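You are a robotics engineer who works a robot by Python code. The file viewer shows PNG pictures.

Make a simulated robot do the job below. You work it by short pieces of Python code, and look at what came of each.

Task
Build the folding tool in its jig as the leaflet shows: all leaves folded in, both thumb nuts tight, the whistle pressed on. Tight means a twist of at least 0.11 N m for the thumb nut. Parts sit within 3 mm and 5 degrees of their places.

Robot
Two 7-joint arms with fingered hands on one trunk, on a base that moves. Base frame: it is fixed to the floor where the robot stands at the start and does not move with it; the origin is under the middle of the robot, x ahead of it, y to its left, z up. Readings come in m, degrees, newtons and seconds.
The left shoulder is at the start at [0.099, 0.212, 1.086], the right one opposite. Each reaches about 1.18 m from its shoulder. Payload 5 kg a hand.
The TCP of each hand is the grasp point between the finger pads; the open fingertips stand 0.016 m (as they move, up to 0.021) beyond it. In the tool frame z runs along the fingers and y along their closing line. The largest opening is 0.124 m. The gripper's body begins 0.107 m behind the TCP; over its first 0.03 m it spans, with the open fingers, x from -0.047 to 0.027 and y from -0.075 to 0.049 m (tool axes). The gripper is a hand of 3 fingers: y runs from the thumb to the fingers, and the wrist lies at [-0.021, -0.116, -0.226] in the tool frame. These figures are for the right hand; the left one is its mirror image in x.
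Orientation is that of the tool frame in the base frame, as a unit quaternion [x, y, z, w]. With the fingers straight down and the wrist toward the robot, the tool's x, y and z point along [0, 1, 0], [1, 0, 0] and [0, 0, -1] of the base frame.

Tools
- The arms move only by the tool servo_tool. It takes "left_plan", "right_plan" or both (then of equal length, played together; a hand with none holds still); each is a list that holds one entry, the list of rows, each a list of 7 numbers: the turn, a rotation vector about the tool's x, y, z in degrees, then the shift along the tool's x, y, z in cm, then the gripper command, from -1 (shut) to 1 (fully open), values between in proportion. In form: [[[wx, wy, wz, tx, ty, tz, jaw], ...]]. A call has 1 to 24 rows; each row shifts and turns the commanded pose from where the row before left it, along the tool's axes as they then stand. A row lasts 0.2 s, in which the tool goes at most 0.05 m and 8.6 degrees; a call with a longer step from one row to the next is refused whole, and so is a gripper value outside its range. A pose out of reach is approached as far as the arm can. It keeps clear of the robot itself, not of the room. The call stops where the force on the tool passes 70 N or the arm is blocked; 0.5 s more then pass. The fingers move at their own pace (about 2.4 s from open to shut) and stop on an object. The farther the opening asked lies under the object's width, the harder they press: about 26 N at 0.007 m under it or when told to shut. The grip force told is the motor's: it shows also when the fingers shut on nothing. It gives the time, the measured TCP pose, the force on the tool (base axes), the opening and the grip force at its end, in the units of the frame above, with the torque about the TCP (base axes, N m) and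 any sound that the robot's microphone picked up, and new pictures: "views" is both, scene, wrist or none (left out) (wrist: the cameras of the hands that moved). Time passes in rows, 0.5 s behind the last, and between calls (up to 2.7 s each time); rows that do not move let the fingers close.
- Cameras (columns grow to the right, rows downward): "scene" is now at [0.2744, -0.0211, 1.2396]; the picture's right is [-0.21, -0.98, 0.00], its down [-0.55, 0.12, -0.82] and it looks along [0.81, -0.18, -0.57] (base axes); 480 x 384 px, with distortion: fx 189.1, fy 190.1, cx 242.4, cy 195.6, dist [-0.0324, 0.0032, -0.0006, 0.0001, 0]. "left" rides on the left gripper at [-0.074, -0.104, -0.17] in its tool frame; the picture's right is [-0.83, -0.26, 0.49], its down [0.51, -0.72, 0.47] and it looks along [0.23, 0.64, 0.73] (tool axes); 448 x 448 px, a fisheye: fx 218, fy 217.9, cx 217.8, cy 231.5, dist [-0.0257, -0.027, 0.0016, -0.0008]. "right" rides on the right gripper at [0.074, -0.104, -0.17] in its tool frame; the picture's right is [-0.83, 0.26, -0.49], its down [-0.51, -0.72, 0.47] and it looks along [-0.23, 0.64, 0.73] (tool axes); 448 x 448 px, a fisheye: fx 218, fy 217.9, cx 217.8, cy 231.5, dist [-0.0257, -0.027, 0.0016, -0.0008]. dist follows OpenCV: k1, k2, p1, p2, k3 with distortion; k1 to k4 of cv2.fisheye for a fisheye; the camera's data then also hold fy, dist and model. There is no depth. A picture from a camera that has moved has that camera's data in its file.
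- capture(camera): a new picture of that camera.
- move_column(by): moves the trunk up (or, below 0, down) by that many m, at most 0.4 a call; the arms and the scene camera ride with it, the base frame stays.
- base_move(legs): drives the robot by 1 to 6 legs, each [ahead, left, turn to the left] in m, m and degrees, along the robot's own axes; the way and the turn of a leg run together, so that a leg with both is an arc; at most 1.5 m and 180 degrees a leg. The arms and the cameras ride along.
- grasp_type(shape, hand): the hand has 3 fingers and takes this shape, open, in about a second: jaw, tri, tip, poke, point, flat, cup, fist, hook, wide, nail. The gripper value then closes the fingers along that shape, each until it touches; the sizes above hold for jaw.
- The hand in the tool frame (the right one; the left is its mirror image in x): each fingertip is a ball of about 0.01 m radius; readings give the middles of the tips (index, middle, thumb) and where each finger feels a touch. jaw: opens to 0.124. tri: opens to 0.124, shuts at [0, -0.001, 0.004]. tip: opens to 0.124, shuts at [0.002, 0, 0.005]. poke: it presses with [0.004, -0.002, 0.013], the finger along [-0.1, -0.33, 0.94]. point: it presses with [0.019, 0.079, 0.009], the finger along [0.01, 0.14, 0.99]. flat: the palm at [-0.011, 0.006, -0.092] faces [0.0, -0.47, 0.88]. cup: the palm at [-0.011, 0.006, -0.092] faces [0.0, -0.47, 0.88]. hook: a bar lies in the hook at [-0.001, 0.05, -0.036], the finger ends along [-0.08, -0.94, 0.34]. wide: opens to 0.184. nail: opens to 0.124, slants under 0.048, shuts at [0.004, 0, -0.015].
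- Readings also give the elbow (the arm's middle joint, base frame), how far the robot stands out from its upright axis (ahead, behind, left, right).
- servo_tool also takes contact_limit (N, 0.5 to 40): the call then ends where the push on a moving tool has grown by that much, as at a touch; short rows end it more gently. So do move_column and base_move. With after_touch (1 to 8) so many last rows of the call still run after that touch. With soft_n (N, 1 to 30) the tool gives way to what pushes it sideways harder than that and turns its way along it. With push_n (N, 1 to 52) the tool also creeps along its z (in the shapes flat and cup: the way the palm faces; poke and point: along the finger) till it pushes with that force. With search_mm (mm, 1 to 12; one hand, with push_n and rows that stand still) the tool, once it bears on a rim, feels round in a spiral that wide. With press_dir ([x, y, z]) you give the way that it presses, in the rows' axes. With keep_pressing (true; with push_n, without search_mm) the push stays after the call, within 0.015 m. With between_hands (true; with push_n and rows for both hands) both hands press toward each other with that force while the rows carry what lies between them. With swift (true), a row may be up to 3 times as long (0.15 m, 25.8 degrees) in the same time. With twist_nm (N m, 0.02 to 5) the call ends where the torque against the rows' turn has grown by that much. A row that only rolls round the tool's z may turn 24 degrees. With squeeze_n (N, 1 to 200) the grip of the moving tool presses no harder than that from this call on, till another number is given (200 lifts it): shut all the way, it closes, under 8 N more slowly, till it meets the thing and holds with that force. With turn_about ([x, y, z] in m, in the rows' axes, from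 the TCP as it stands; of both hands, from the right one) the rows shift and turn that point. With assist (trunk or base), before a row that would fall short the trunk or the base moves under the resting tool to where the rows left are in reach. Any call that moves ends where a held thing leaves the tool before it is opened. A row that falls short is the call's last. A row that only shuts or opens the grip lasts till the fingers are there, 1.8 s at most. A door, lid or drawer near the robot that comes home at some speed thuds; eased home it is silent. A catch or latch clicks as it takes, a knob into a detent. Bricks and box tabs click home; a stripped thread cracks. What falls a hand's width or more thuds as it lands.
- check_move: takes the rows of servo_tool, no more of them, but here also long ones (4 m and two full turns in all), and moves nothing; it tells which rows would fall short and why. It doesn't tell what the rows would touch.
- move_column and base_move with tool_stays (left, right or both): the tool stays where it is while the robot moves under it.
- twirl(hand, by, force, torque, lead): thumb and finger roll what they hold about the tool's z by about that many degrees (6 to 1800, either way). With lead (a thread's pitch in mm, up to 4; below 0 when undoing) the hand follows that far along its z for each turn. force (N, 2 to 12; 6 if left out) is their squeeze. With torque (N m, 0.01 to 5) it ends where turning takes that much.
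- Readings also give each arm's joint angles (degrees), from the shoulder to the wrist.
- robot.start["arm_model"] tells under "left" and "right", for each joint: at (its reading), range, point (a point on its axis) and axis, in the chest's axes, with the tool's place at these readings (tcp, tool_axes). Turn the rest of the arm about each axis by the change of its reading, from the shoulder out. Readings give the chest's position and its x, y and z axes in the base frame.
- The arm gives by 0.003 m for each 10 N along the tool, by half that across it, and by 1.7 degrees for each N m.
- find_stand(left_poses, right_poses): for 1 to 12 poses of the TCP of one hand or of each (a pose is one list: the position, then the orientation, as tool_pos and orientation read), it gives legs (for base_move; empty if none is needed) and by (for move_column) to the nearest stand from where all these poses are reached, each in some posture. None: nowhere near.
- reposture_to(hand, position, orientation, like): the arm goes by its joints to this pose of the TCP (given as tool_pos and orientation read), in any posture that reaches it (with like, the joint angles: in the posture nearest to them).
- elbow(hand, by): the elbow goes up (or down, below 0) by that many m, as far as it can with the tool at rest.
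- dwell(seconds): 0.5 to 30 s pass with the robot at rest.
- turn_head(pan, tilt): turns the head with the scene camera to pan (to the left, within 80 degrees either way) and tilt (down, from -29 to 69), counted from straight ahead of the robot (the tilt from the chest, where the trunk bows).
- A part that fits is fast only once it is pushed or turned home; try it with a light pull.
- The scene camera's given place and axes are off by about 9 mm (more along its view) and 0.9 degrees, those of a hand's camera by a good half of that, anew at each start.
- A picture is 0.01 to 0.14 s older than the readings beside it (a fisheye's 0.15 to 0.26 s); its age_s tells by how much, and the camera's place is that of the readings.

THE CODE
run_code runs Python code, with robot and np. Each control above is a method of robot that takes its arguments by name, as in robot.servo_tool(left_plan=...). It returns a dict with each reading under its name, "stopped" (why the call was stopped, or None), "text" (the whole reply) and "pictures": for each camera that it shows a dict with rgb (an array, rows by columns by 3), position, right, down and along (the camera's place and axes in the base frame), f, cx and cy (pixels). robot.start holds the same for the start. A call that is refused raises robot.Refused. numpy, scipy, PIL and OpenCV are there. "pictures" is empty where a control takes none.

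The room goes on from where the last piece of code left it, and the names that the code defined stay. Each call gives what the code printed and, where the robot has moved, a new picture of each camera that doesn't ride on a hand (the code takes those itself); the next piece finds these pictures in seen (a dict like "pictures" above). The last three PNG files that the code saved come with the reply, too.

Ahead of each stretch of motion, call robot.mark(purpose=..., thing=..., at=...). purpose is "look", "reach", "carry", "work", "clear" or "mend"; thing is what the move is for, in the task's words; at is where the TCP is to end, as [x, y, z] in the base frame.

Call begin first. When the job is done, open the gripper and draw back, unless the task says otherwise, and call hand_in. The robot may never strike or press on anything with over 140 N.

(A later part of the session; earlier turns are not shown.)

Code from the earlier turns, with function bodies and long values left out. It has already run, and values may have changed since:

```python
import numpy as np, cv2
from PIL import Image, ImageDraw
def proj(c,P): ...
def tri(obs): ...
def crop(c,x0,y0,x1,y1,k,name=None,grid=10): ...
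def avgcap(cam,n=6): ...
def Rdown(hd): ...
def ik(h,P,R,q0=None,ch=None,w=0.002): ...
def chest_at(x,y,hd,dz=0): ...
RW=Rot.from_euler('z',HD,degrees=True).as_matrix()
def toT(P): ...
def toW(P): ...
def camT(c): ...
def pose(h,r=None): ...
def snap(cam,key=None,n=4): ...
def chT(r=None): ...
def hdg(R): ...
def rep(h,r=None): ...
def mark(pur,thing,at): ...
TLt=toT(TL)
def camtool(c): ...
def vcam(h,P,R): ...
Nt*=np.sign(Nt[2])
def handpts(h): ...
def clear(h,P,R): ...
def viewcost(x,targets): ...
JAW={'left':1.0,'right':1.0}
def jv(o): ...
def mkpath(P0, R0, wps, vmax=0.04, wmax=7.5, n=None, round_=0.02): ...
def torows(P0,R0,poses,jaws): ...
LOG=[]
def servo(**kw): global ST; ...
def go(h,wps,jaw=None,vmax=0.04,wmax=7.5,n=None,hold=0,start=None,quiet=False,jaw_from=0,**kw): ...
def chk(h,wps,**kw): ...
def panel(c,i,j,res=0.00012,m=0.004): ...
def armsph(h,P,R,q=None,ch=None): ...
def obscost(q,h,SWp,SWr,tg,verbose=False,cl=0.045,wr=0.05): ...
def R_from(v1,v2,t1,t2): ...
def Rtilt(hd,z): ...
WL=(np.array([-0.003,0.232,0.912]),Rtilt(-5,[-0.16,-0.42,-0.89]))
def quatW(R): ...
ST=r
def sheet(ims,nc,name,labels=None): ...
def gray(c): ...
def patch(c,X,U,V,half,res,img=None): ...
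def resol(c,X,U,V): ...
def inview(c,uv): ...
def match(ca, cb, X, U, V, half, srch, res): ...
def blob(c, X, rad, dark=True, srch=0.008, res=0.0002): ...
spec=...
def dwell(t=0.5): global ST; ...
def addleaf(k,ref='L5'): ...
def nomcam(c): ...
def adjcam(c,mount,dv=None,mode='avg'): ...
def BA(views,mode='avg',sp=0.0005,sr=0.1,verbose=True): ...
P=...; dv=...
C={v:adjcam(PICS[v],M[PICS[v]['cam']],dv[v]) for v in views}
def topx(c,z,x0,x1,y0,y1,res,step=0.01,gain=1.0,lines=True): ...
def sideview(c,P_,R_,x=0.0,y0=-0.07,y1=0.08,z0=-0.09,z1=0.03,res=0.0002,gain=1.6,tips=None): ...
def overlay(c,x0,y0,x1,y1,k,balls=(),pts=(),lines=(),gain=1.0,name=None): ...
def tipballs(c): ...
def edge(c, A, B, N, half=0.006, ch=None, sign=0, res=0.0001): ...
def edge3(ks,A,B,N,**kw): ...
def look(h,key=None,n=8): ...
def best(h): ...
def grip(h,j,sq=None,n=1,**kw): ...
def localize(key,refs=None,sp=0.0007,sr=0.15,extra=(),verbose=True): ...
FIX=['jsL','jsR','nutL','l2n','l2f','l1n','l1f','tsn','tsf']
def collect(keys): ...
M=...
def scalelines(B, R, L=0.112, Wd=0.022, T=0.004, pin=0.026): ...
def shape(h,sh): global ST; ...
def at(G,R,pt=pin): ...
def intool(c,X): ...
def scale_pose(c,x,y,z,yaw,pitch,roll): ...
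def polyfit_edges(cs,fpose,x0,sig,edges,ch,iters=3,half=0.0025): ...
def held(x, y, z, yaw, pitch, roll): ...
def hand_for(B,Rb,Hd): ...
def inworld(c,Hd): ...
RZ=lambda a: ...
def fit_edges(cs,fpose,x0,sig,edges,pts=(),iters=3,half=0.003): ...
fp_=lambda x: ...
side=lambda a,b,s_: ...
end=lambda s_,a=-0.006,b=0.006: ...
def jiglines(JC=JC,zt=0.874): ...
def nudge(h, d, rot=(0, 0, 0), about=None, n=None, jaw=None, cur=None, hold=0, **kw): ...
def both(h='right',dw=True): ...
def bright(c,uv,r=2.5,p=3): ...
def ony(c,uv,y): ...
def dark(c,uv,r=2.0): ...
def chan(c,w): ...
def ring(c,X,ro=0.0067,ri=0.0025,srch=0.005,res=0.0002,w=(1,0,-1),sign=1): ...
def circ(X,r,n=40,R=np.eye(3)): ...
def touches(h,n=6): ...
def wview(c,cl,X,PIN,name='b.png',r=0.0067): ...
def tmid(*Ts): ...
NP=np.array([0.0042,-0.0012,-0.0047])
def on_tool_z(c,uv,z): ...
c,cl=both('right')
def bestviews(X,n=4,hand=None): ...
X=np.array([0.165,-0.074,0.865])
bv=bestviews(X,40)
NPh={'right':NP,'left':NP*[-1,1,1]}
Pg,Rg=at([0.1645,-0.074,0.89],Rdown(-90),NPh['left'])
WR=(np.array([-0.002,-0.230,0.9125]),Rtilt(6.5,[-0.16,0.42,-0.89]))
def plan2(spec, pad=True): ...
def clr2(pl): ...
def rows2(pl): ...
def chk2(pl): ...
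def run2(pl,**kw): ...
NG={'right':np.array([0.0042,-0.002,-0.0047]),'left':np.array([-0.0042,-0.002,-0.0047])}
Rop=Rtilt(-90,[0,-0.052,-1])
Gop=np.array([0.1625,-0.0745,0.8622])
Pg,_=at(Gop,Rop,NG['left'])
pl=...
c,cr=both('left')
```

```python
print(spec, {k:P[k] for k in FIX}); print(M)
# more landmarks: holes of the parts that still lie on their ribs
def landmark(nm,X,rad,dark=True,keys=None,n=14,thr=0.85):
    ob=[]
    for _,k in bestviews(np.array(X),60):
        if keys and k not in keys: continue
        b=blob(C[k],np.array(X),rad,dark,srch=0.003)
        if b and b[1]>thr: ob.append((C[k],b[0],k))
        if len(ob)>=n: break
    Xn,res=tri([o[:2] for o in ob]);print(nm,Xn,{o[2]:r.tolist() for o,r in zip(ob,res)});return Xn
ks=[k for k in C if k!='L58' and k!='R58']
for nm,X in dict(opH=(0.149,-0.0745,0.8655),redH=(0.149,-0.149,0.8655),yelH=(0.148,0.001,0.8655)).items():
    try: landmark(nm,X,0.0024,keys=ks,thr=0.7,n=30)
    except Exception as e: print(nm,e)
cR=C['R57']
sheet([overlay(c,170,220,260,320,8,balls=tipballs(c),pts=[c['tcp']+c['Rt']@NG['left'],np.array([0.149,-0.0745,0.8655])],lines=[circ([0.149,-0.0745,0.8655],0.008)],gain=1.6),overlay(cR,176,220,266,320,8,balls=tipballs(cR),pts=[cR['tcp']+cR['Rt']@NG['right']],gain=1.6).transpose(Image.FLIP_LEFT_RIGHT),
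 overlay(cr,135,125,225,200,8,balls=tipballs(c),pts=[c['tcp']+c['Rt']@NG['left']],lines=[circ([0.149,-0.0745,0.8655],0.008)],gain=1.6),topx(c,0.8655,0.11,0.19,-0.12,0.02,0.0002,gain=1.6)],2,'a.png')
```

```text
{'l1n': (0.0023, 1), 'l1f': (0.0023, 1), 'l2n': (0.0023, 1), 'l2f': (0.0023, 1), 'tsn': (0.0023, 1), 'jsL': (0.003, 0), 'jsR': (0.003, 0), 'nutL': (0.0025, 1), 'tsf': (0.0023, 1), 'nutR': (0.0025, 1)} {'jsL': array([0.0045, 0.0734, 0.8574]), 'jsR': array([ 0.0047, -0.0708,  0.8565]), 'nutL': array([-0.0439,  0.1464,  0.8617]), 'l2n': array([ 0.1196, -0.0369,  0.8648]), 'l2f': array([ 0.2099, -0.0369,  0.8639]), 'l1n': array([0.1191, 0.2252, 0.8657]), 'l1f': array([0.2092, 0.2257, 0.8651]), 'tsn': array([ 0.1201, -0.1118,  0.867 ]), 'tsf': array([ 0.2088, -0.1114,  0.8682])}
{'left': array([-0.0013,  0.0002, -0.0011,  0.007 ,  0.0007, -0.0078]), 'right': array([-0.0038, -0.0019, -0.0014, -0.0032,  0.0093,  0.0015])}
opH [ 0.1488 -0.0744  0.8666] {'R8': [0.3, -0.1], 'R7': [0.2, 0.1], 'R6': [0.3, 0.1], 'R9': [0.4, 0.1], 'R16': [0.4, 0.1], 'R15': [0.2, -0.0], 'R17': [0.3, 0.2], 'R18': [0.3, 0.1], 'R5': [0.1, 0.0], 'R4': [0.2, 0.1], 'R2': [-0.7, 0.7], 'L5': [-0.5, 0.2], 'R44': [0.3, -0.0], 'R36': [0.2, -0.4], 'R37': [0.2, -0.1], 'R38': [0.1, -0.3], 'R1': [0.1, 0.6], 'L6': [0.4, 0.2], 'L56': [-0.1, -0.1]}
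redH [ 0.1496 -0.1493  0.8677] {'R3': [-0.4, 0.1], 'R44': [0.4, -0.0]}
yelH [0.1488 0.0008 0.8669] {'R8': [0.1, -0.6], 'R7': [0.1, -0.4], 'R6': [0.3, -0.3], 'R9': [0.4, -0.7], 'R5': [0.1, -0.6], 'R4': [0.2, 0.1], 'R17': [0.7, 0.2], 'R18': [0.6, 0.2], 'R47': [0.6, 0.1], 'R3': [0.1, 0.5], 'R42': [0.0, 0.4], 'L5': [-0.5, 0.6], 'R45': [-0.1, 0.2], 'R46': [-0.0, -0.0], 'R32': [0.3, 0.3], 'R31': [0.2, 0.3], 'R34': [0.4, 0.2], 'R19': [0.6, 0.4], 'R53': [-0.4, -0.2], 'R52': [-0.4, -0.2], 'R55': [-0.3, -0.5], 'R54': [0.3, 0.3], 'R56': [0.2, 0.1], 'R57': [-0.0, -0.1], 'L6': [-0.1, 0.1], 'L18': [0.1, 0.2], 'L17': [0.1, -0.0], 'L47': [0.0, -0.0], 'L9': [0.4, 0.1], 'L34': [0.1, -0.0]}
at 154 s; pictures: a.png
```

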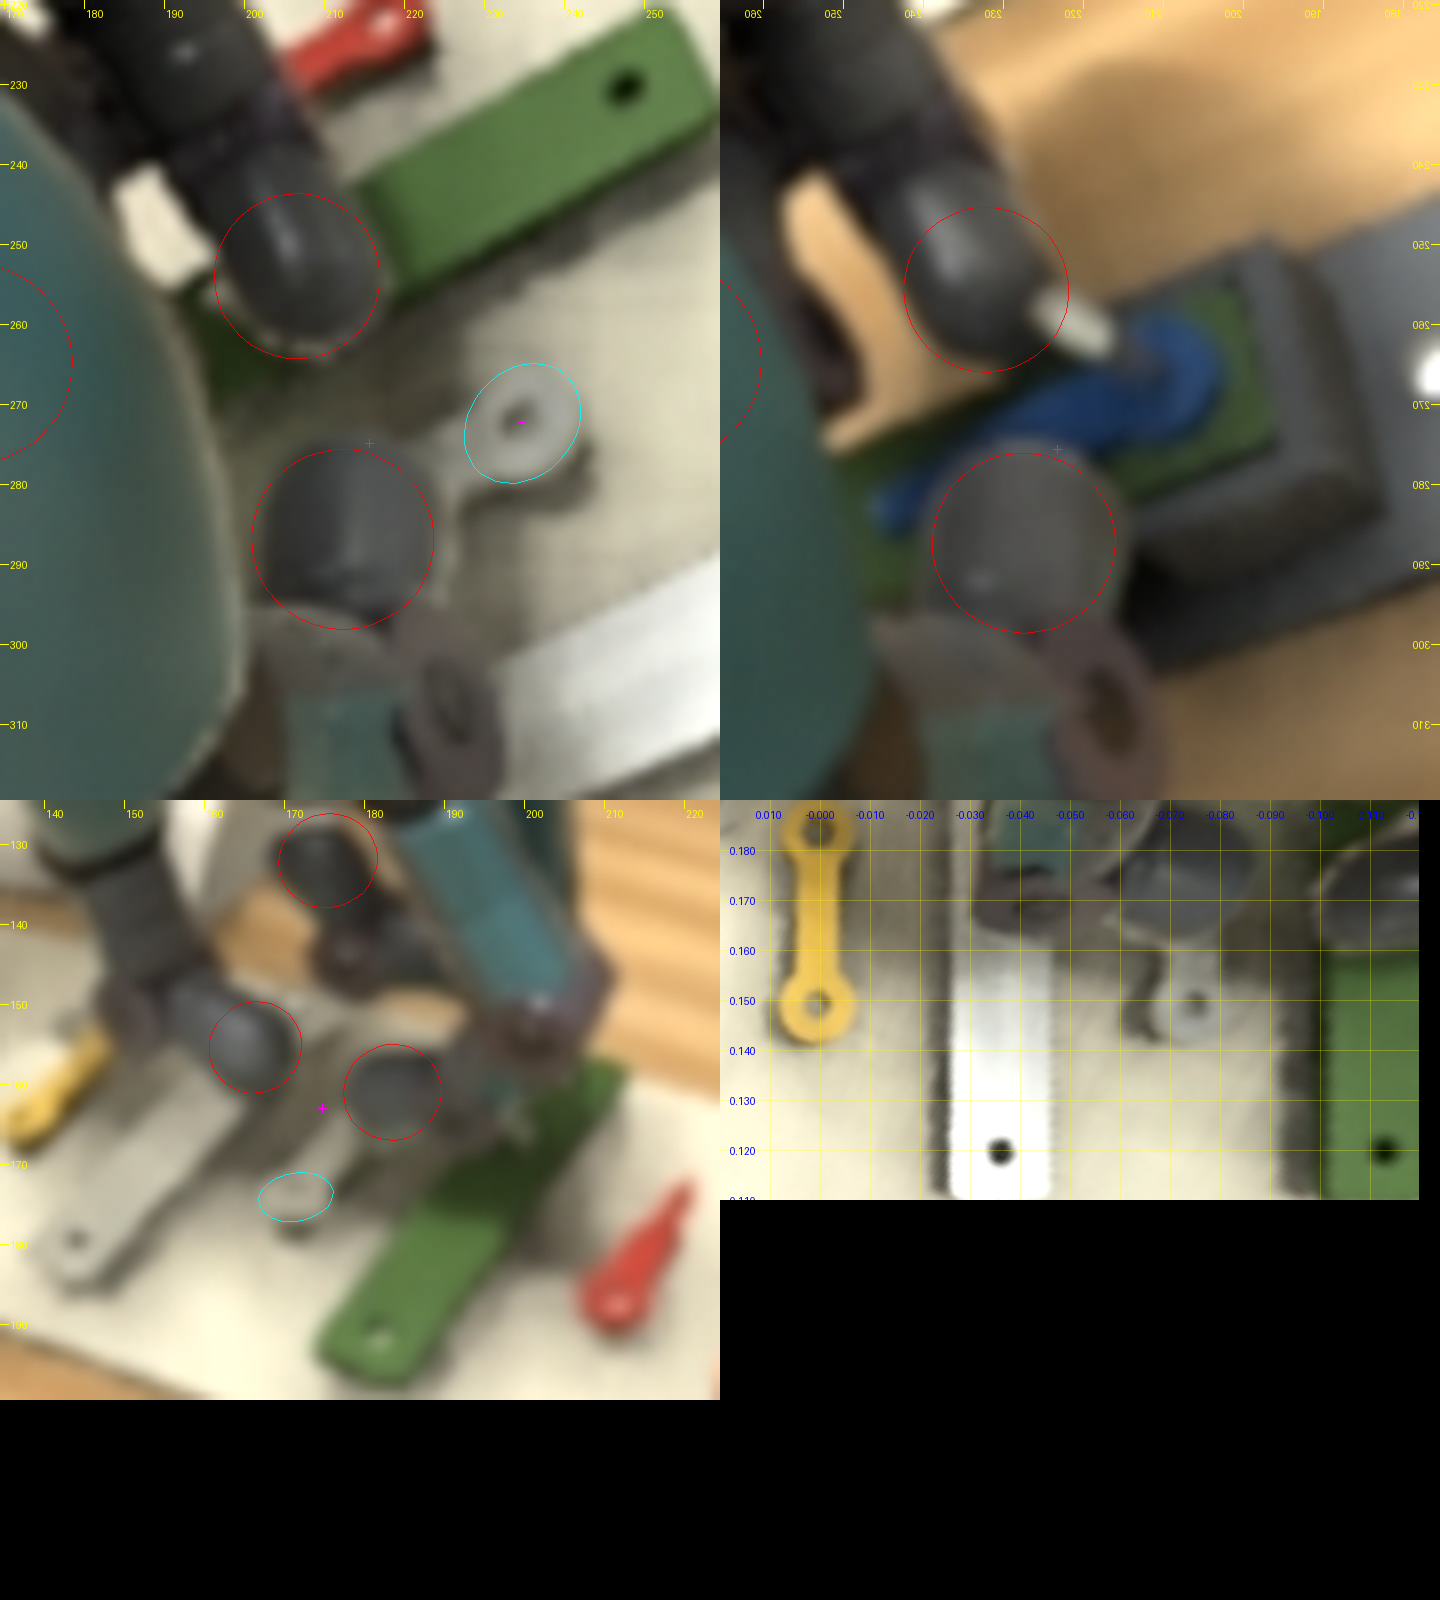

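```python
d=Gop-(c['tcp']+c['Rt']@NG['left'])
nudge('left',d,n=6,contact_limit=2.5)
c,cr=both('left')
print('pinch - goal',(c['tcp']+c['Rt']@NG['left']-Gop)*1000)
def pickview(c,cr,h,X,r=0.008,name='a.png'):
    u=proj(c,c['tcp']+c['Rt']@NG[h]).astype(int);v=proj(cr,c['tcp']+c['Rt']@NG[h]).astype(int);ims=[]
    for cc,w,s,k in((c,u,45,9),(cr,v,34,12)):
        if inview(cc,w+np.array([[-s,-s],[s,s]])*0.5) and w.min()>s and w.max()<448-s: ims.append(overlay(cc,w[0]-s,w[1]-s,w[0]+s,w[1]+s,k,pts=[c['tcp']+c['Rt']@NG[h],X],lines=[circ(X,r)],gain=1.7))
    sheet(ims,2,name)
pickview(c,cr,'left',np.array([0.1488,-0.0744,0.866]))
```

```text
left t 155.7 P [ 0.1634 -0.0782  0.8594] hd -89.9 z [-0.006 -0.052 -0.999] F [0.1 0.3 0.4] M [-0.052  0.023 -0.01 ] open 0.0142 g 0.1 q [89.8, 17.8, -59.6, 71.0, 87.4, -71.8, -49.1] stop stopped in row 6 (left hand): the force on the tool changed by as much as was asked; the commanded pose now lies on the row's line, as far along as the tool got
touch [[-0.0051, 0.0229, -0.0066], None, None] tips [[-0.005, 0.017, -0.0148], [-0.0025, -0.0184, -0.0162]] open 0.0151 meanF [-0.4  0.8  1.1]
L59 leaf pts 0 rms None {'l2n': [-0.0, 0.1]} d [ 2.25  0.85 -0.14] [-0.01  0.   -0.07] tcp [ 0.1659 -0.0776  0.8588]
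R59 leaf pts 7 rms 0.13 {'jsR': [-0.1, -0.3], 'l2n': [-0.2, -0.3], 'tsn': [0.5, 1.3]} d [0.51 0.26 0.24] [-0.01  0.   -0.  ] tcp [-0.0023 -0.2292  0.9112]
pinch - goal [-0.7485 -0.8444  1.1944]
at 156 s; pictures: scene, a.png
```

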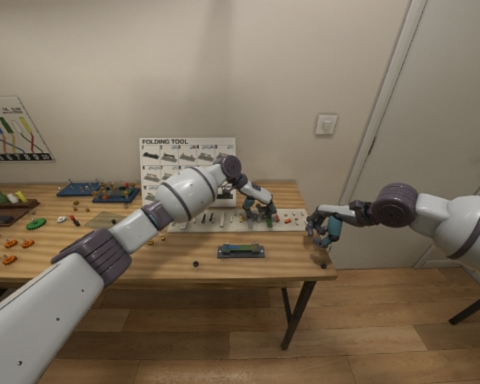

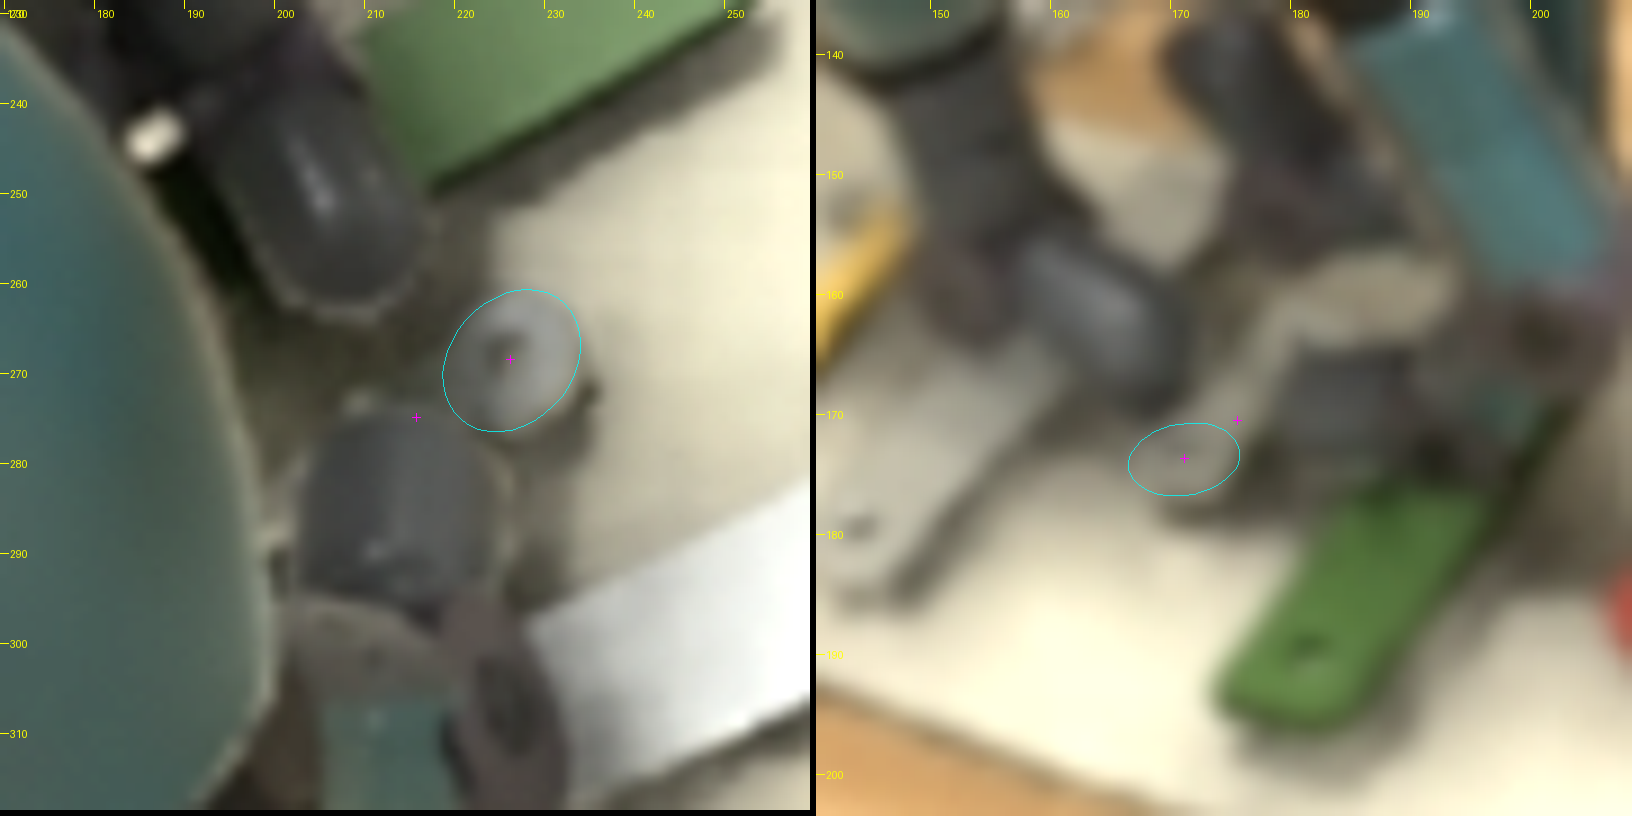

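```python
servo(left_plan=[torows(c['tcp'],c['Rt'],[(c['tcp']+np.array(d_),c['Rt']) for d_ in ([0.0004,0.0008,0],[0.0007,0.0008,-0.0006],[0.0007,0.0008,-0.0013])],[jv(0.009)]*3)],contact_limit=2.5);JAW['left']=jv(0.009);rep('left')
c,cr=both('left')
print('pinch - goal',(c['tcp']+c['Rt']@NG['left']-Gop)*1000)
pickview(c,cr,'left',np.array([0.1488,-0.0744,0.866]))
```

```text
left t 157.5 P [ 0.1641 -0.0759  0.8574] hd -89.9 z [-0.006 -0.052 -0.999] F [ 0.  -0.1 -0.2] M [-0.041  0.048  0.02 ] open 0.0086 g 0.0 q [89.8, 17.9, -59.6, 70.9, 87.4, -71.7, -49.1] stop None
touch [[-0.006, 0.0284, -0.0075], None, None] tips [[-0.005, 0.015, -0.014], [-0.0027, -0.0158, -0.0166]] open 0.0086 meanF [0.  0.4 1.6]
L60 leaf pts 0 rms None {'l2n': [-0.1, 0.0]} d [ 1.65 -0.39  0.35] [ 0.01  0.02 -0.02] tcp [ 0.1664 -0.0771  0.8568]
R60 leaf pts 7 rms 0.12 {'jsR': [0.0, -0.1], 'l2n': [-0.0, -0.1]} d [0.79 0.69 0.37] [-0.05 -0.01 -0.02] tcp [-0.0022 -0.2289  0.9113]
pinch - goal [-0.252  -0.3506 -0.7537]
at 158 s; pictures: scene, a.png
```

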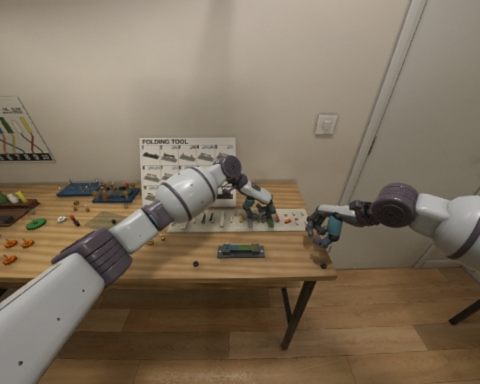

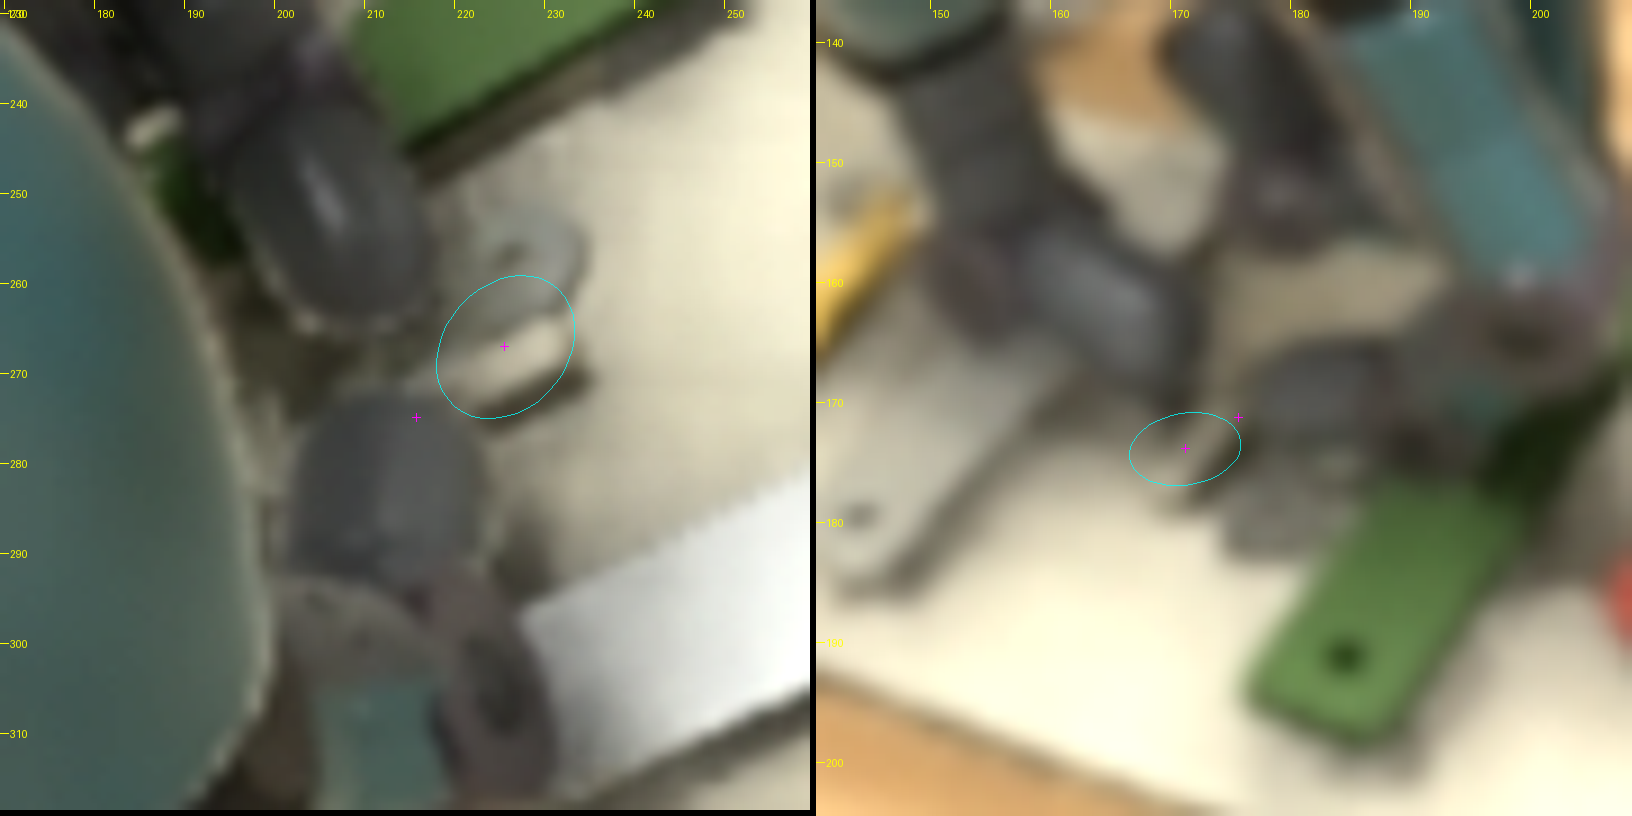

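```python
FIX=[f for f in FIX if f not in('tsn','tsf')]
mark('mend','bottle opener leaf',c['tcp']+[0,0,0.035])
go('left',[(c['tcp']+[0,0.001,0.008],c['Rt']),(c['tcp']+[-0.002,0.002,0.035],c['Rt'])],start=(c['tcp'],c['Rt']),vmax=0.012)
c,cr=both('left')
sheet([topx(k,0.858,0.09,0.235,-0.17,-0.02,0.00017,gain=1.5) for k in (c,cr)],2,'a.png')
sheet([crop(c,150,200,300,350,6),crop(cr,120,110,270,260,6)],2,'b.png')
```

```text
left t 159.4 P [ 0.1625 -0.075   0.8918] hd -89.9 z [-0.006 -0.054 -0.999] F [-0.2 -0.4  0. ] M [ 0.009 -0.05  -0.01 ] open 0.009 g 0.0 q [91.3, 18.4, -58.7, 72.8, 87.6, -73.7, -46.8] stop None
   err mm [-1.9  0.1 -0. ] deg [-0.    0.04  0.04] rows 5
touch None tips [[-0.0049, 0.0148, -0.0135], [-0.0027, -0.0158, -0.0166]] open 0.009 meanF [-0.  -0.  -0.2]
L61 leaf pts 1 rms 0.07 {'jsR': [0.1, 0.3], 'l2n': [-0.2, -0.4], 'l2f': [0.1, 0.1]} d [ 1.91 -0.26 -0.92] [ 0.07 -0.21 -0.19] tcp [ 0.1641 -0.076   0.8908]
R61 leaf pts 5 rms 0.14 {'jsR': [-0.1, -0.1], 'l2n': [0.1, -0.1]} d [0.98 0.55 0.33] [-0.07 -0.01 -0.03] tcp [-0.0018 -0.229   0.9113]
at 160 s; pictures: scene, a.png, b.png
```

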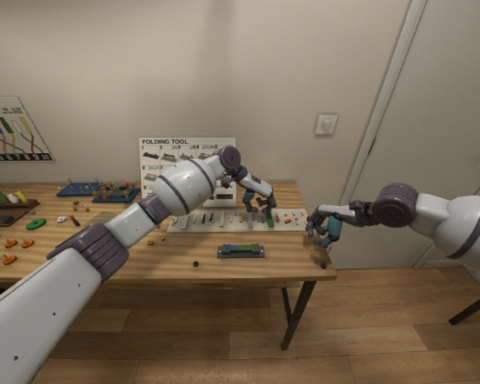

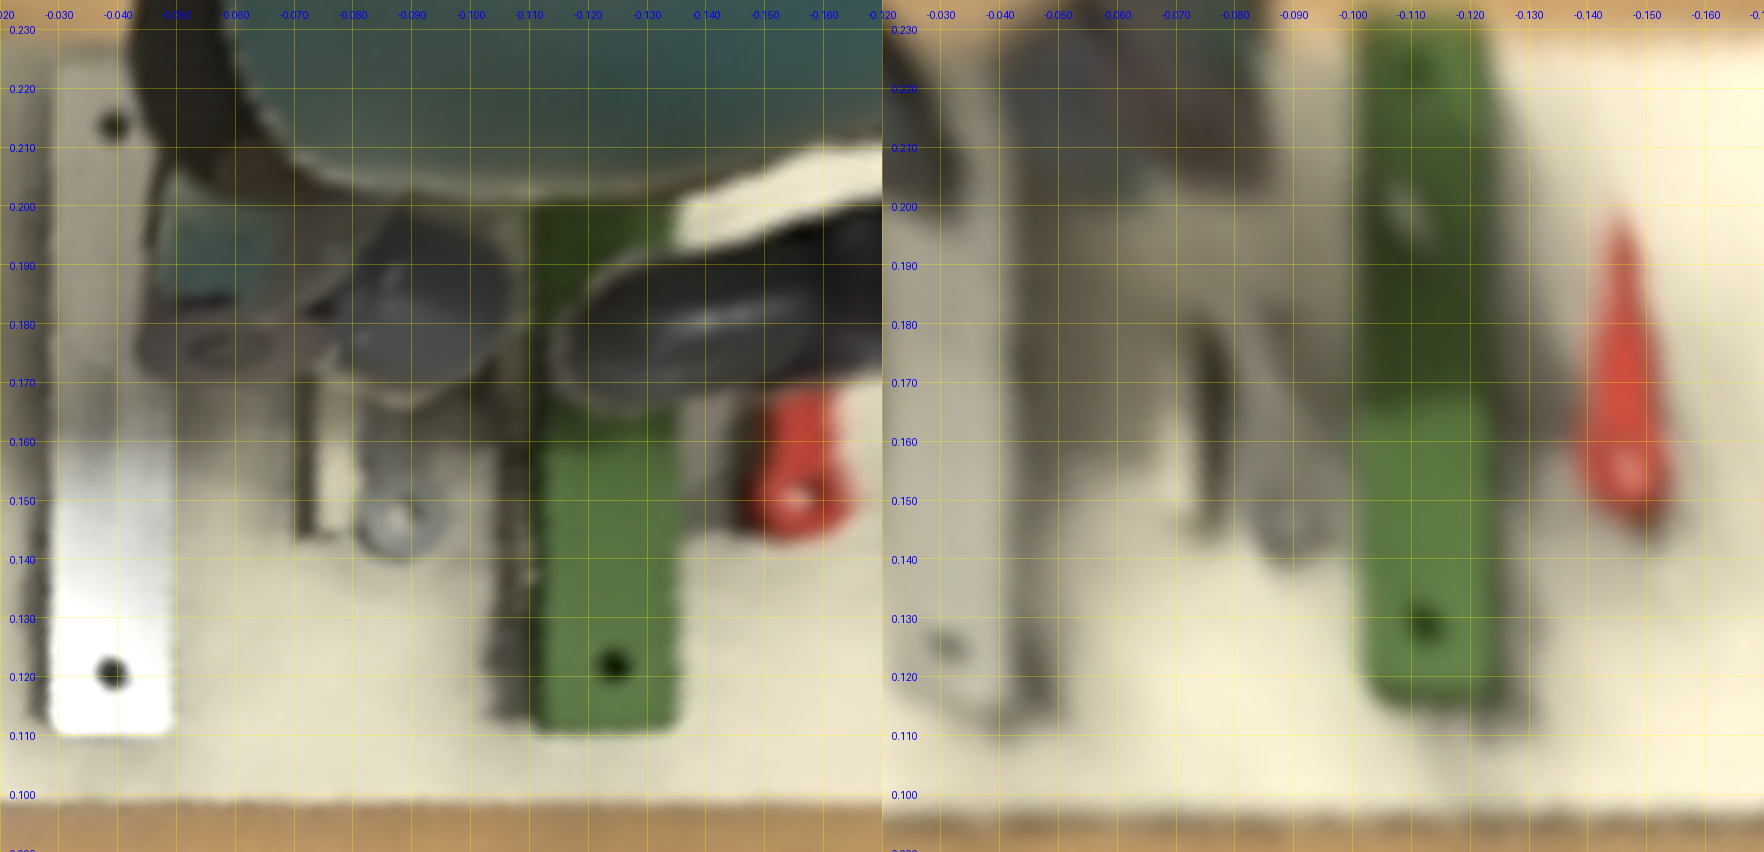

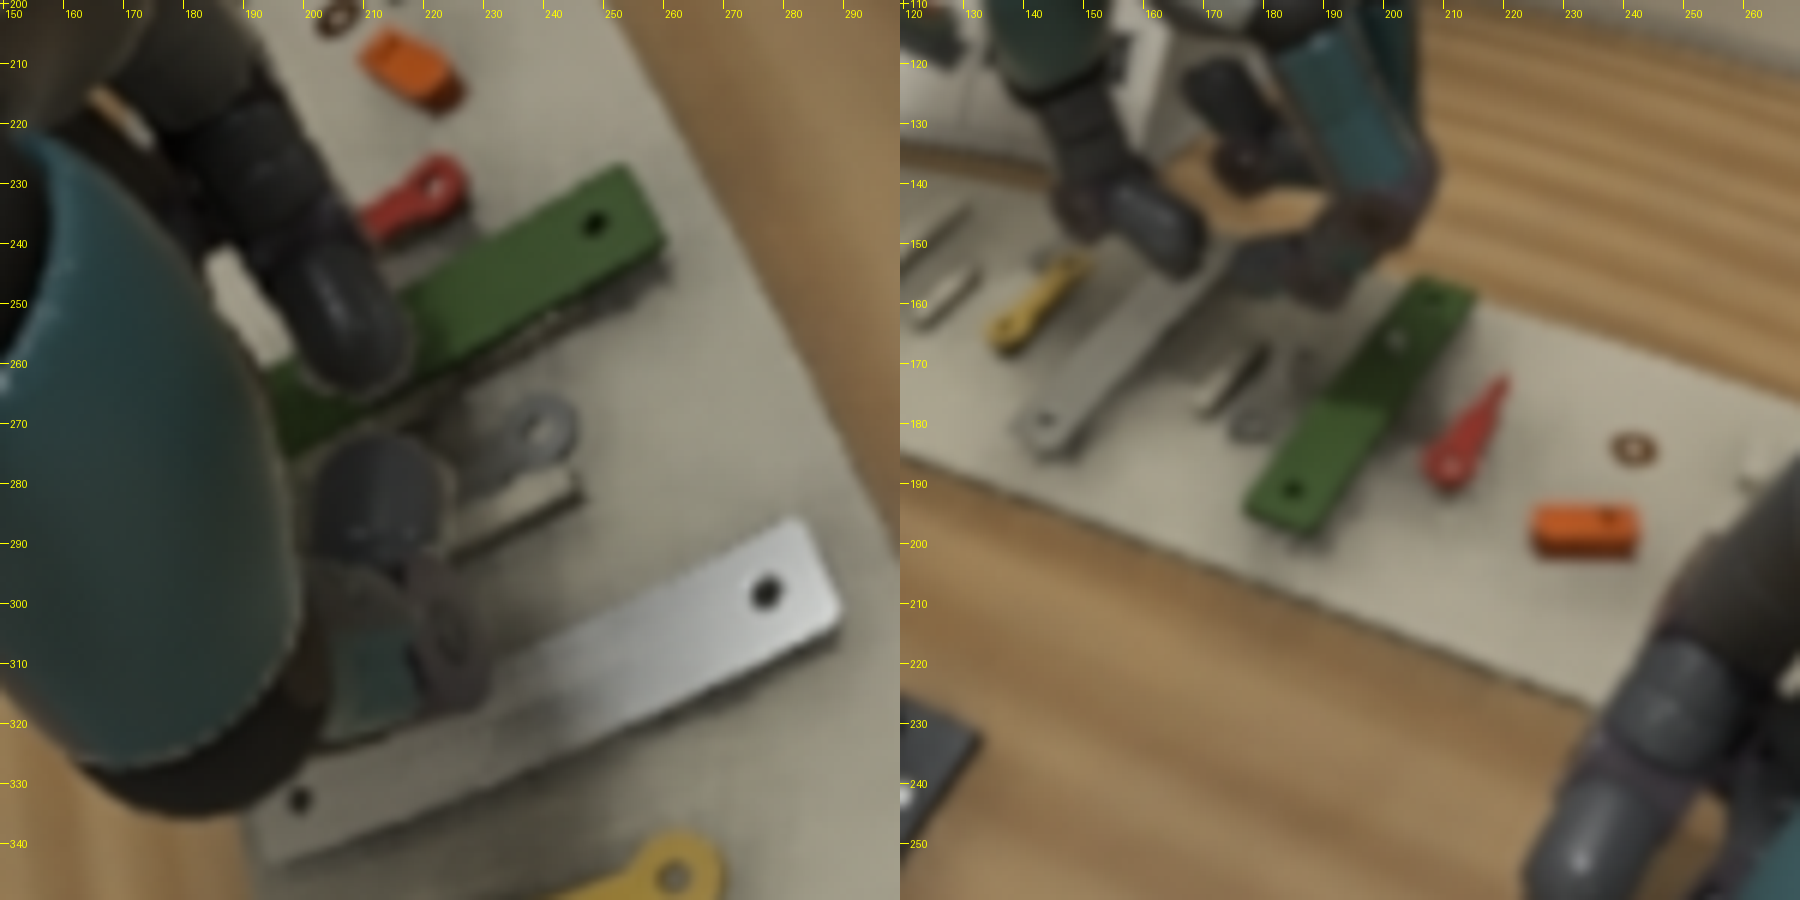

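```python
def stretch(I,lo=1,hi=99):
    a=np.array(I).astype(float);l,h=np.percentile(a,[lo,hi]);return Image.fromarray(np.clip((a-l)/(h-l)*255,0,255).astype(np.uint8))
cr2=adjcam(snap('right','tmp',32),M['right'],dv['R61']);cl2=adjcam(snap('left','tmp',32),M['left'],dv['L61'])
def chroma(c_):
    d=dict(c_);a=c_['rgb'].astype(float);g=np.clip((a[...,2]/np.maximum(a[...,0],1)-0.75)*900,0,255);d['rgb']=np.repeat(g[...,None],3,2).astype(np.uint8);return d
def loggy(c_):
    d=dict(c_);a=c_['rgb'].astype(float);g=np.clip((np.log(a+1)-np.log(35))/(np.log(140)-np.log(35))*255,0,255);d['rgb']=g.astype(np.uint8);return d
sheet([topx(f(k),0.8575,0.13,0.205,-0.11,-0.06,0.00012) for f in (loggy,chroma) for k in (cl2,cr2)],4,'a.png')
print(tri([(c,blob(c,np.array([0.12,-0.118,0.867]),0.0023)[0]),(cr,blob(cr,np.array([0.12,-0.118,0.867]),0.0023)[0])]))
print([ (i,l[0].keys(), l[1].get('right_shape'), l[1]['t']) for i,l in enumerate(LOG) if 'push_n' in l[0]])
```

```text
(array([ 0.1207, -0.117 ,  0.8674]), [array([-0.3, -0. ]), array([-0.1,  0.1])])
[(22, dict_keys(['right_plan', 'push_n']), 'nail', 70.7), (23, dict_keys(['right_plan', 'push_n', 'squeeze_n']), 'nail', 72.2), (29, dict_keys(['right_plan', 'push_n']), 'nail', 84.0), (31, dict_keys(['right_plan', 'push_n']), 'nail', 86.6)]
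at 160 s; pictures: a.png
```

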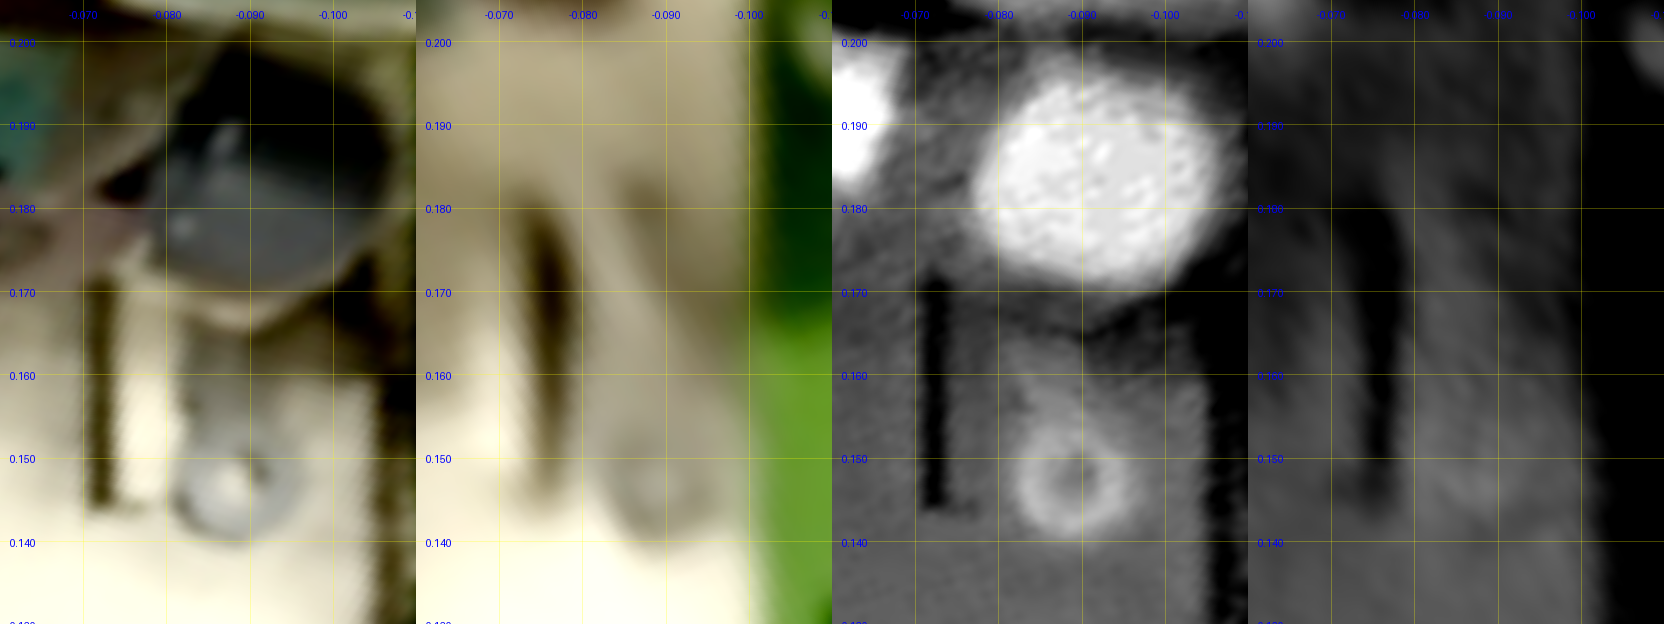

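```python
for i in range(26,34):
    kw,r=LOG[i];P_,R_=pose('right',r)
    print(i,{k:(np.array(v[0]).sum(0).round(2).tolist(),len(v[0]),v[0][-1][-1]) if 'plan' in k else v for k,v in kw.items()},P_,round(hdg(R_)),R_[:,2].round(2),r['right_opening'],(np.array(r['right_contact_force'])@RW).round(1),r.get('right_touch'),r['stopped'])
print(ST['left_joint angles'])
for hd in(-90,-45,0,20): print(hd,ik('left',np.array([0.165,-0.088,0.853]),Rdown(hd),q0=ST['left_joint angles'],ch=chT()))
```

```text
26 {'right_plan': ([-8.5, 5.9, 89.13, 3.04, -9.81, 0.26, -18.0], 18, -1.0)} [0.0065 0.0004 0.877 ] -1 [ 0.    0.11 -0.99] 0.014 [-0.3  1.  -0.1] [[-0.0011, 0.0084, -0.0068], None, [-0.0026, -0.0141, -0.0061]] None
27 {'right_plan': ([0.0, 0.0, -0.0, -0.06, 0.03, 0.6, -4.0], 4, -1.0), 'contact_limit': 2.5} [0.0071 0.0011 0.871 ] 0 [ 0.    0.11 -0.99] 0.014 [-0.2 -0.4  0. ] [[-0.0002, 0.0078, -0.0057], None, [-0.0035, -0.0135, -0.0061]] None
28 {'right_plan': ([0.03, 1.2, -0.19, 0.01, -0.0, 0.4, -6.0], 6, -1.0), 'contact_limit': 2} [0.0071 0.001  0.871 ] 0 [ 0.    0.11 -0.99] 0.014 [ 0.4 -0.2  0.4] [[-0.0014, 0.008, -0.0064], None, [-0.0033, -0.0142, -0.0069]] stopped in row 3 (right hand): the force on the tool changed by as much as was asked; the commanded pose now lies on the row's line, as far along as the tool got
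29 {'right_plan': ([0.0, 0.0, -0.0, 0.12, -0.0, 0.01, -6.0], 6, -1.0), 'push_n': 2} [0.0071 0.0011 0.871 ] 0 [ 0.    0.11 -0.99] 0.014 [-0.8 -1.   0.3] [[-0.0006, 0.0079, -0.0066], None, [-0.003, -0.014, -0.0059]] None
30 {'right_plan': ([-0.15, -0.01, 1.39, -0.04, -0.13, -0.04, -3.0], 3, -1.0)} [ 0.0068 -0.      0.8695] -2 [ 0.01  0.11 -0.99] 0.0134 [ 3.8 -0.3 -0.2] [[-0.0009, 0.0078, -0.0057], None, [-0.0037, -0.0132, -0.0046]] None
31 {'right_plan': ([0, 0, 0, 0, 0, 0, -6], 6, -1), 'push_n': 2} [0.0068 0.0011 0.8687] -2 [ 0.01  0.11 -0.99] 0.0134 [ 3.8 -0.1  0.7] [[-0.0016, 0.0074, -0.0064], None, [-0.0029, -0.0145, -0.0048]] None
32 {'right_plan': ([0.0, 0.0, -0.0, 0.0, 0.1, 0.0, -1.45], 3, -0.4838709677419355)} [0.0061 0.0012 0.8674] -2 [ 0.01  0.1  -0.99] 0.0311 [-0.2 -1.2  0.1] None None
33 {'right_plan': ([1.05, -5.85, -16.77, -5.25, 4.73, -5.29, -4.16], 7, -0.6774193548387097)} [ 0.0597 -0.0497  0.9203] 15 [-0.  0. -1.] 0.0209 [ 1.3 -0.1  0.2] None None
[91.3, 18.3, -58.7, 72.8, 87.6, -73.7, -46.9]
-90 (array([ 95.8275,  18.3379, -70.6812,  69.9946,  92.5279, -66.8048, -47.2993]), np.float64(3.046422986880415e-07), np.float64(41.337889504499714))
-45 (array([ 93.7142,  23.51  , -73.2574,  87.0963,  57.4793, -59.2343,  16.7424]), np.float64(1.063816266475001e-07), np.float64(46.50998717663653))
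0 (array([103.5114,  19.6668, -89.0291,  90.7472,  40.3185, -75.9821,  77.2293]), np.float64(5.400744125681348e-07), np.float64(39.01789057915161))
20 (array([110.3938,  14.6862, -98.301 ,  87.4426,  45.9117, -84.0439,  99.4884]), np.float64(1.0540316583502808e-06), np.float64(30.956091123297128))
at 160 s; pictures: none, as the robot has not moved
```

```python
for i in range(12,26):
    kw,r=LOG[i];P_,R_=pose('right',r)
    print(i,{k:(np.array(v[0]).sum(0).round(2).tolist(),len(v[0]),round(v[0][-1][-1],2)) if 'plan' in k else v for k,v in kw.items()},P_,round(hdg(R_)),R_[:,2].round(2),r['right_shape'],r['right_opening'],(np.array(r['right_contact_force'])@RW).round(1),r.get('right_touch'),r['right_fingertips'][::2],(r['stopped'] or '')[:16])
```

```text
12 {'right_plan': ([-0.06, -0.34, -0.26, 0.11, -0.08, 2.42, -4.97], 7, -0.71), 'contact_limit': 3} [0.1082 0.0535 0.884 ] 0 [-0.    0.49 -0.87] tip 0.0182 [ 0.  -0.6 -0.1] None [[0.0012, 0.0193, 0.0056], [-0.0006, -0.0198, 0.0034]] 
13 {'right_plan': ([0.0, 0.0, 0.0, -0.09, 0.0, 0.0, -1.81], 2, -1), 'squeeze_n': 6} [0.109  0.0505 0.885 ] 0 [ 0.    0.49 -0.87] tip 0.0001 [ 0.9 -0.1  2.3] [[0.0008, -0.0017, 0.0059], None, [-0.0004, -0.0059, 0.0057]] [[0.0047, 0.004, 0.005], [-0.0004, -0.0154, 0.0041]] 
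14 {'right_plan': ([0.2, -29.17, 0.17, 1.45, 0.0, -1.75, -10.0], 10, -1.0)} [0.109  0.0565 0.9033] 0 [ 0.  0. -1.] tip 0.0001 [-0.2  0.5  0.6] None [[0.0039, 0.0046, 0.0047], [0.0, -0.0105, 0.0038]] 
15 {'right_plan': ([0.0, 0.0, 0.0, 0.0, 0.0, 0.0, -0.35], 1, -0.35)} [0.1094 0.0575 0.9051] 0 [ 0.  0. -1.] nail 0.0397 [ 0.   0.  -0.6] None [[0.0042, 0.03, -0.0138], [0.002, -0.0307, -0.0162]] 
16 {'right_plan': ([0.0, 0.0, 0.0, 0.0, 0.0, 0.0, -0.68], 1, -0.68)} [0.1094 0.0575 0.9051] 0 [ 0.  0. -1.] nail 0.0202 [ 0.5 -0.4 -0.7] None [[0.0044, 0.0193, -0.0152], [0.0022, -0.0204, -0.0173]] 
17 {'right_plan': ([8.05, -0.17, 0.11, -0.72, -0.26, 4.04, -4.74], 7, -0.68), 'contact_limit': 3} [0.1017 0.0492 0.8647] 0 [-0.14 -0.   -0.99] nail 0.0204 [-0.1  0.4 -0.3] None [[0.005, 0.0199, -0.0155], [0.0022, -0.0204, -0.0173]] 
18 {'right_plan': ([-0.0, 0.0, 0.0, 0.0, -5.15, 0.73, -6.77], 10, -0.68), 'contact_limit': 4} [0.0509 0.0507 0.8653] 0 [-0.14 -0.   -0.99] nail 0.0204 [ 0.6  0.9 -0.3] None [[0.005, 0.0199, -0.0155], [0.0022, -0.0204, -0.0173]] 
19 {'right_plan': ([-8.0, -0.75, -88.81, -2.45, 4.15, 0.15, -8.9], 16, -0.52)} [0.1093 0.055  0.8608] 89 [ 0. -0. -1.] nail 0.0307 [ 0.7 -0.6 -0.7] None [[0.0036, 0.0248, -0.015], [0.0026, -0.0263, -0.017]] 
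20 {'left_plan': ([0.0, 0.0, 0.0, 0.0, 0.0, 0.0, -1.55], 2, -0.77)} [0.1093 0.0551 0.8609] 89 [ 0. -0. -1.] nail 0.0307 [-0.3  0.5  0.2] None [[0.0036, 0.0248, -0.015], [0.0026, -0.0263, -0.017]] 
21 {'right_plan': ([-0.08, 0.01, -0.24, 0.05, -0.0, 0.9, -1.03], 2, -0.52)} [0.1073 0.0553 0.8536] 89 [ 0.  0. -1.] nail 0.0307 [ 0.3 -0.5 -0.1] None [[0.0036, 0.0248, -0.015], [0.0026, -0.0263, -0.017]] 
22 {'right_plan': ([0.0, 0.0, 0.0, 0.0, 0.0, 0.0, -2.58], 5, -0.52), 'push_n': 3} [0.1086 0.056  0.8503] 89 [-0.  0. -1.] nail 0.0307 [0.9 0.  3.4] [[0.0101, 0.0193, -0.0044], None, None] [[0.0042, 0.0246, -0.0153], [0.0026, -0.0263, -0.017]] 
23 {'right_plan': ([0.0, 0.0, 0.0, 0.0, 0.0, 0.0, -1.0], 1, -1.0), 'push_n': 3, 'squeeze_n': 5} [0.1085 0.0563 0.8497] 89 [ 0.  0. -1.] nail 0.0149 [0.2 0.4 1.1] [[0.0029, 0.0091, -0.0069], None, [-0.0002, -0.0143, -0.0069]] [[0.0049, 0.0159, -0.0158], [0.0023, -0.0213, -0.0169]] 
24 {'right_plan': ([0.0, 0.0, 0.0, 0.0, 0.0, -2.8, -4.0], 4, -1)} [0.1072 0.0556 0.8778] 89 [ 0.  0. -1.] nail 0.0147 [-0.6 -0.1 -0.2] [[-0.0005, 0.0087, -0.0071], None, [-0.0027, -0.0132, -0.0064]] [[0.0048, 0.0158, -0.014], [0.0018, -0.0207, -0.0162]] 
25 {'right_plan': ([0.0, 0.0, 0.0, 0.0, 0.0, 0.0, -1.0], 1, -1.0), 'squeeze_n': 9} [0.1071 0.0557 0.8777] 89 [ 0.  0. -1.] nail 0.0143 [-0.3  0.1 -0.7] [[-0.0008, 0.0079, -0.0067], None, [-0.003, -0.0129, -0.0063]] [[0.0048, 0.0158, -0.014], [0.0025, -0.0208, -0.0157]]
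at 160 s; pictures: none, as the robot has not moved
```

```python
NE={'right':np.array([0.0033,-0.0005,-0.0047]),'left':np.array([-0.0033,-0.0005,-0.0047])}
Re=Rdown(8.5);Ge=np.array([0.1640,-0.0852,0.8548])
Pe,_=at(Ge,Re,NE['left'])
pl=plan2({'left':dict(start=(c['tcp'],c['Rt']),wps=[(Pe+[0,0.004,0.04],Rdown(-40)),(Pe+[0,0,0.022],Re)],jaw=jv(0.047))});chk2(pl)
for hd in(0,-15,-30):
    P2,R2=at([0.0645,-0.088,0.853],Rdown(hd),NE['left'])
    clr2(plan2({'left':dict(start=(Pe,Re),wps=[(P2+[0,0,0.02],R2),(P2,R2)])}))
```

```text
rows 16 arm-arm 0.037 at 15 leaflet L/R [0.111 9.   ] end q {'left': [109.0, 19.0, -94.0, 91.0, 44.0, -80.0, 87.0], 'right': [77.0, 70.0, -58.0, 119.0, 73.0, -52.0, 49.0]}
every row is in reach
rows 6 arm-arm 0.018 at 1 leaflet L/R [0.261 9.   ] end q {'left': [106.0, 23.0, -96.0, 106.0, 39.0, -81.0, 90.0], 'right': [77.0, 70.0, -58.0, 119.0, 73.0, -52.0, 49.0]}
rows 6 arm-arm 0.024 at 1 leaflet L/R [0.26 9.  ] end q {'left': [100.0, 27.0, -88.0, 107.0, 38.0, -74.0, 70.0], 'right': [77.0, 70.0, -58.0, 119.0, 73.0, -52.0, 49.0]}
rows 8 arm-arm 0.028 at 0 leaflet L/R [0.255 9.   ] end q {'left': [95.0, 29.0, -81.0, 106.0, 42.0, -68.0, 50.0], 'right': [77.0, 70.0, -58.0, 119.0, 73.0, -52.0, 49.0]}
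at 160 s; pictures: scene
```

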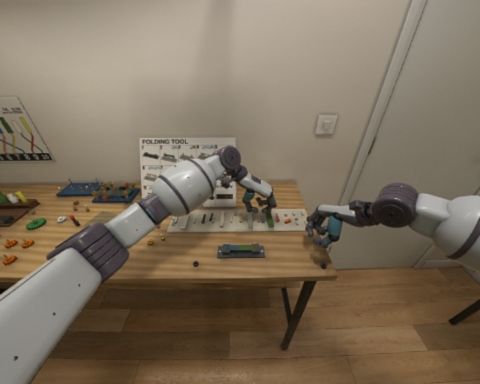

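```python
mark('mend','bottle opener leaf',Pe)
run2(pl)
c,cr=both('left')
print('pinch - goal',(c['tcp']+c['Rt']@NE['left']-Ge)*1000)
sheet([topx(k,0.8575,0.11,0.225,-0.125,-0.045,0.00013,gain=1.7) for k in (c,cr)],2,'a.png')
sheet([crop(c,150,200,300,350,6),crop(cr,120,110,270,260,6)],2,'b.png')
```

```text
left t 163.4 P [ 0.1616 -0.0823  0.8729] hd 8.7 z [-0.005 -0.001 -1.   ] F [ 0.4 -0.7  0.8] M [0. 0. 0.] open 0.0468 g 0.0 q [86.0, 14.2, -63.1, 91.2, 23.1, -93.4, 67.5] stop None
   err mm [-2.4 -0.4  0.8]
touch None tips [[-0.003, 0.0327, -0.0152], [-0.0018, -0.0338, -0.0162]] open 0.0468 meanF [-0.2  0.3  0.1]
L62 leaf pts 14 rms 0.1 {'jsR': [-0.1, -0.1]} d [ 1.25  1.78 -0.46] [-0.04  0.02 -0.12] tcp [ 0.1635 -0.0794  0.8726]
R62 leaf pts 3 rms 0.13 {'jsR': [-0.0, -0.1], 'l2n': [0.1, -0.0]} d [0.82 0.71 0.36] [-0.    0.    0.01] tcp [-0.0019 -0.2288  0.9112]
pinch - goal [-0.5355  2.4815 22.5199]
at 164 s; pictures: scene, a.png, b.png
```

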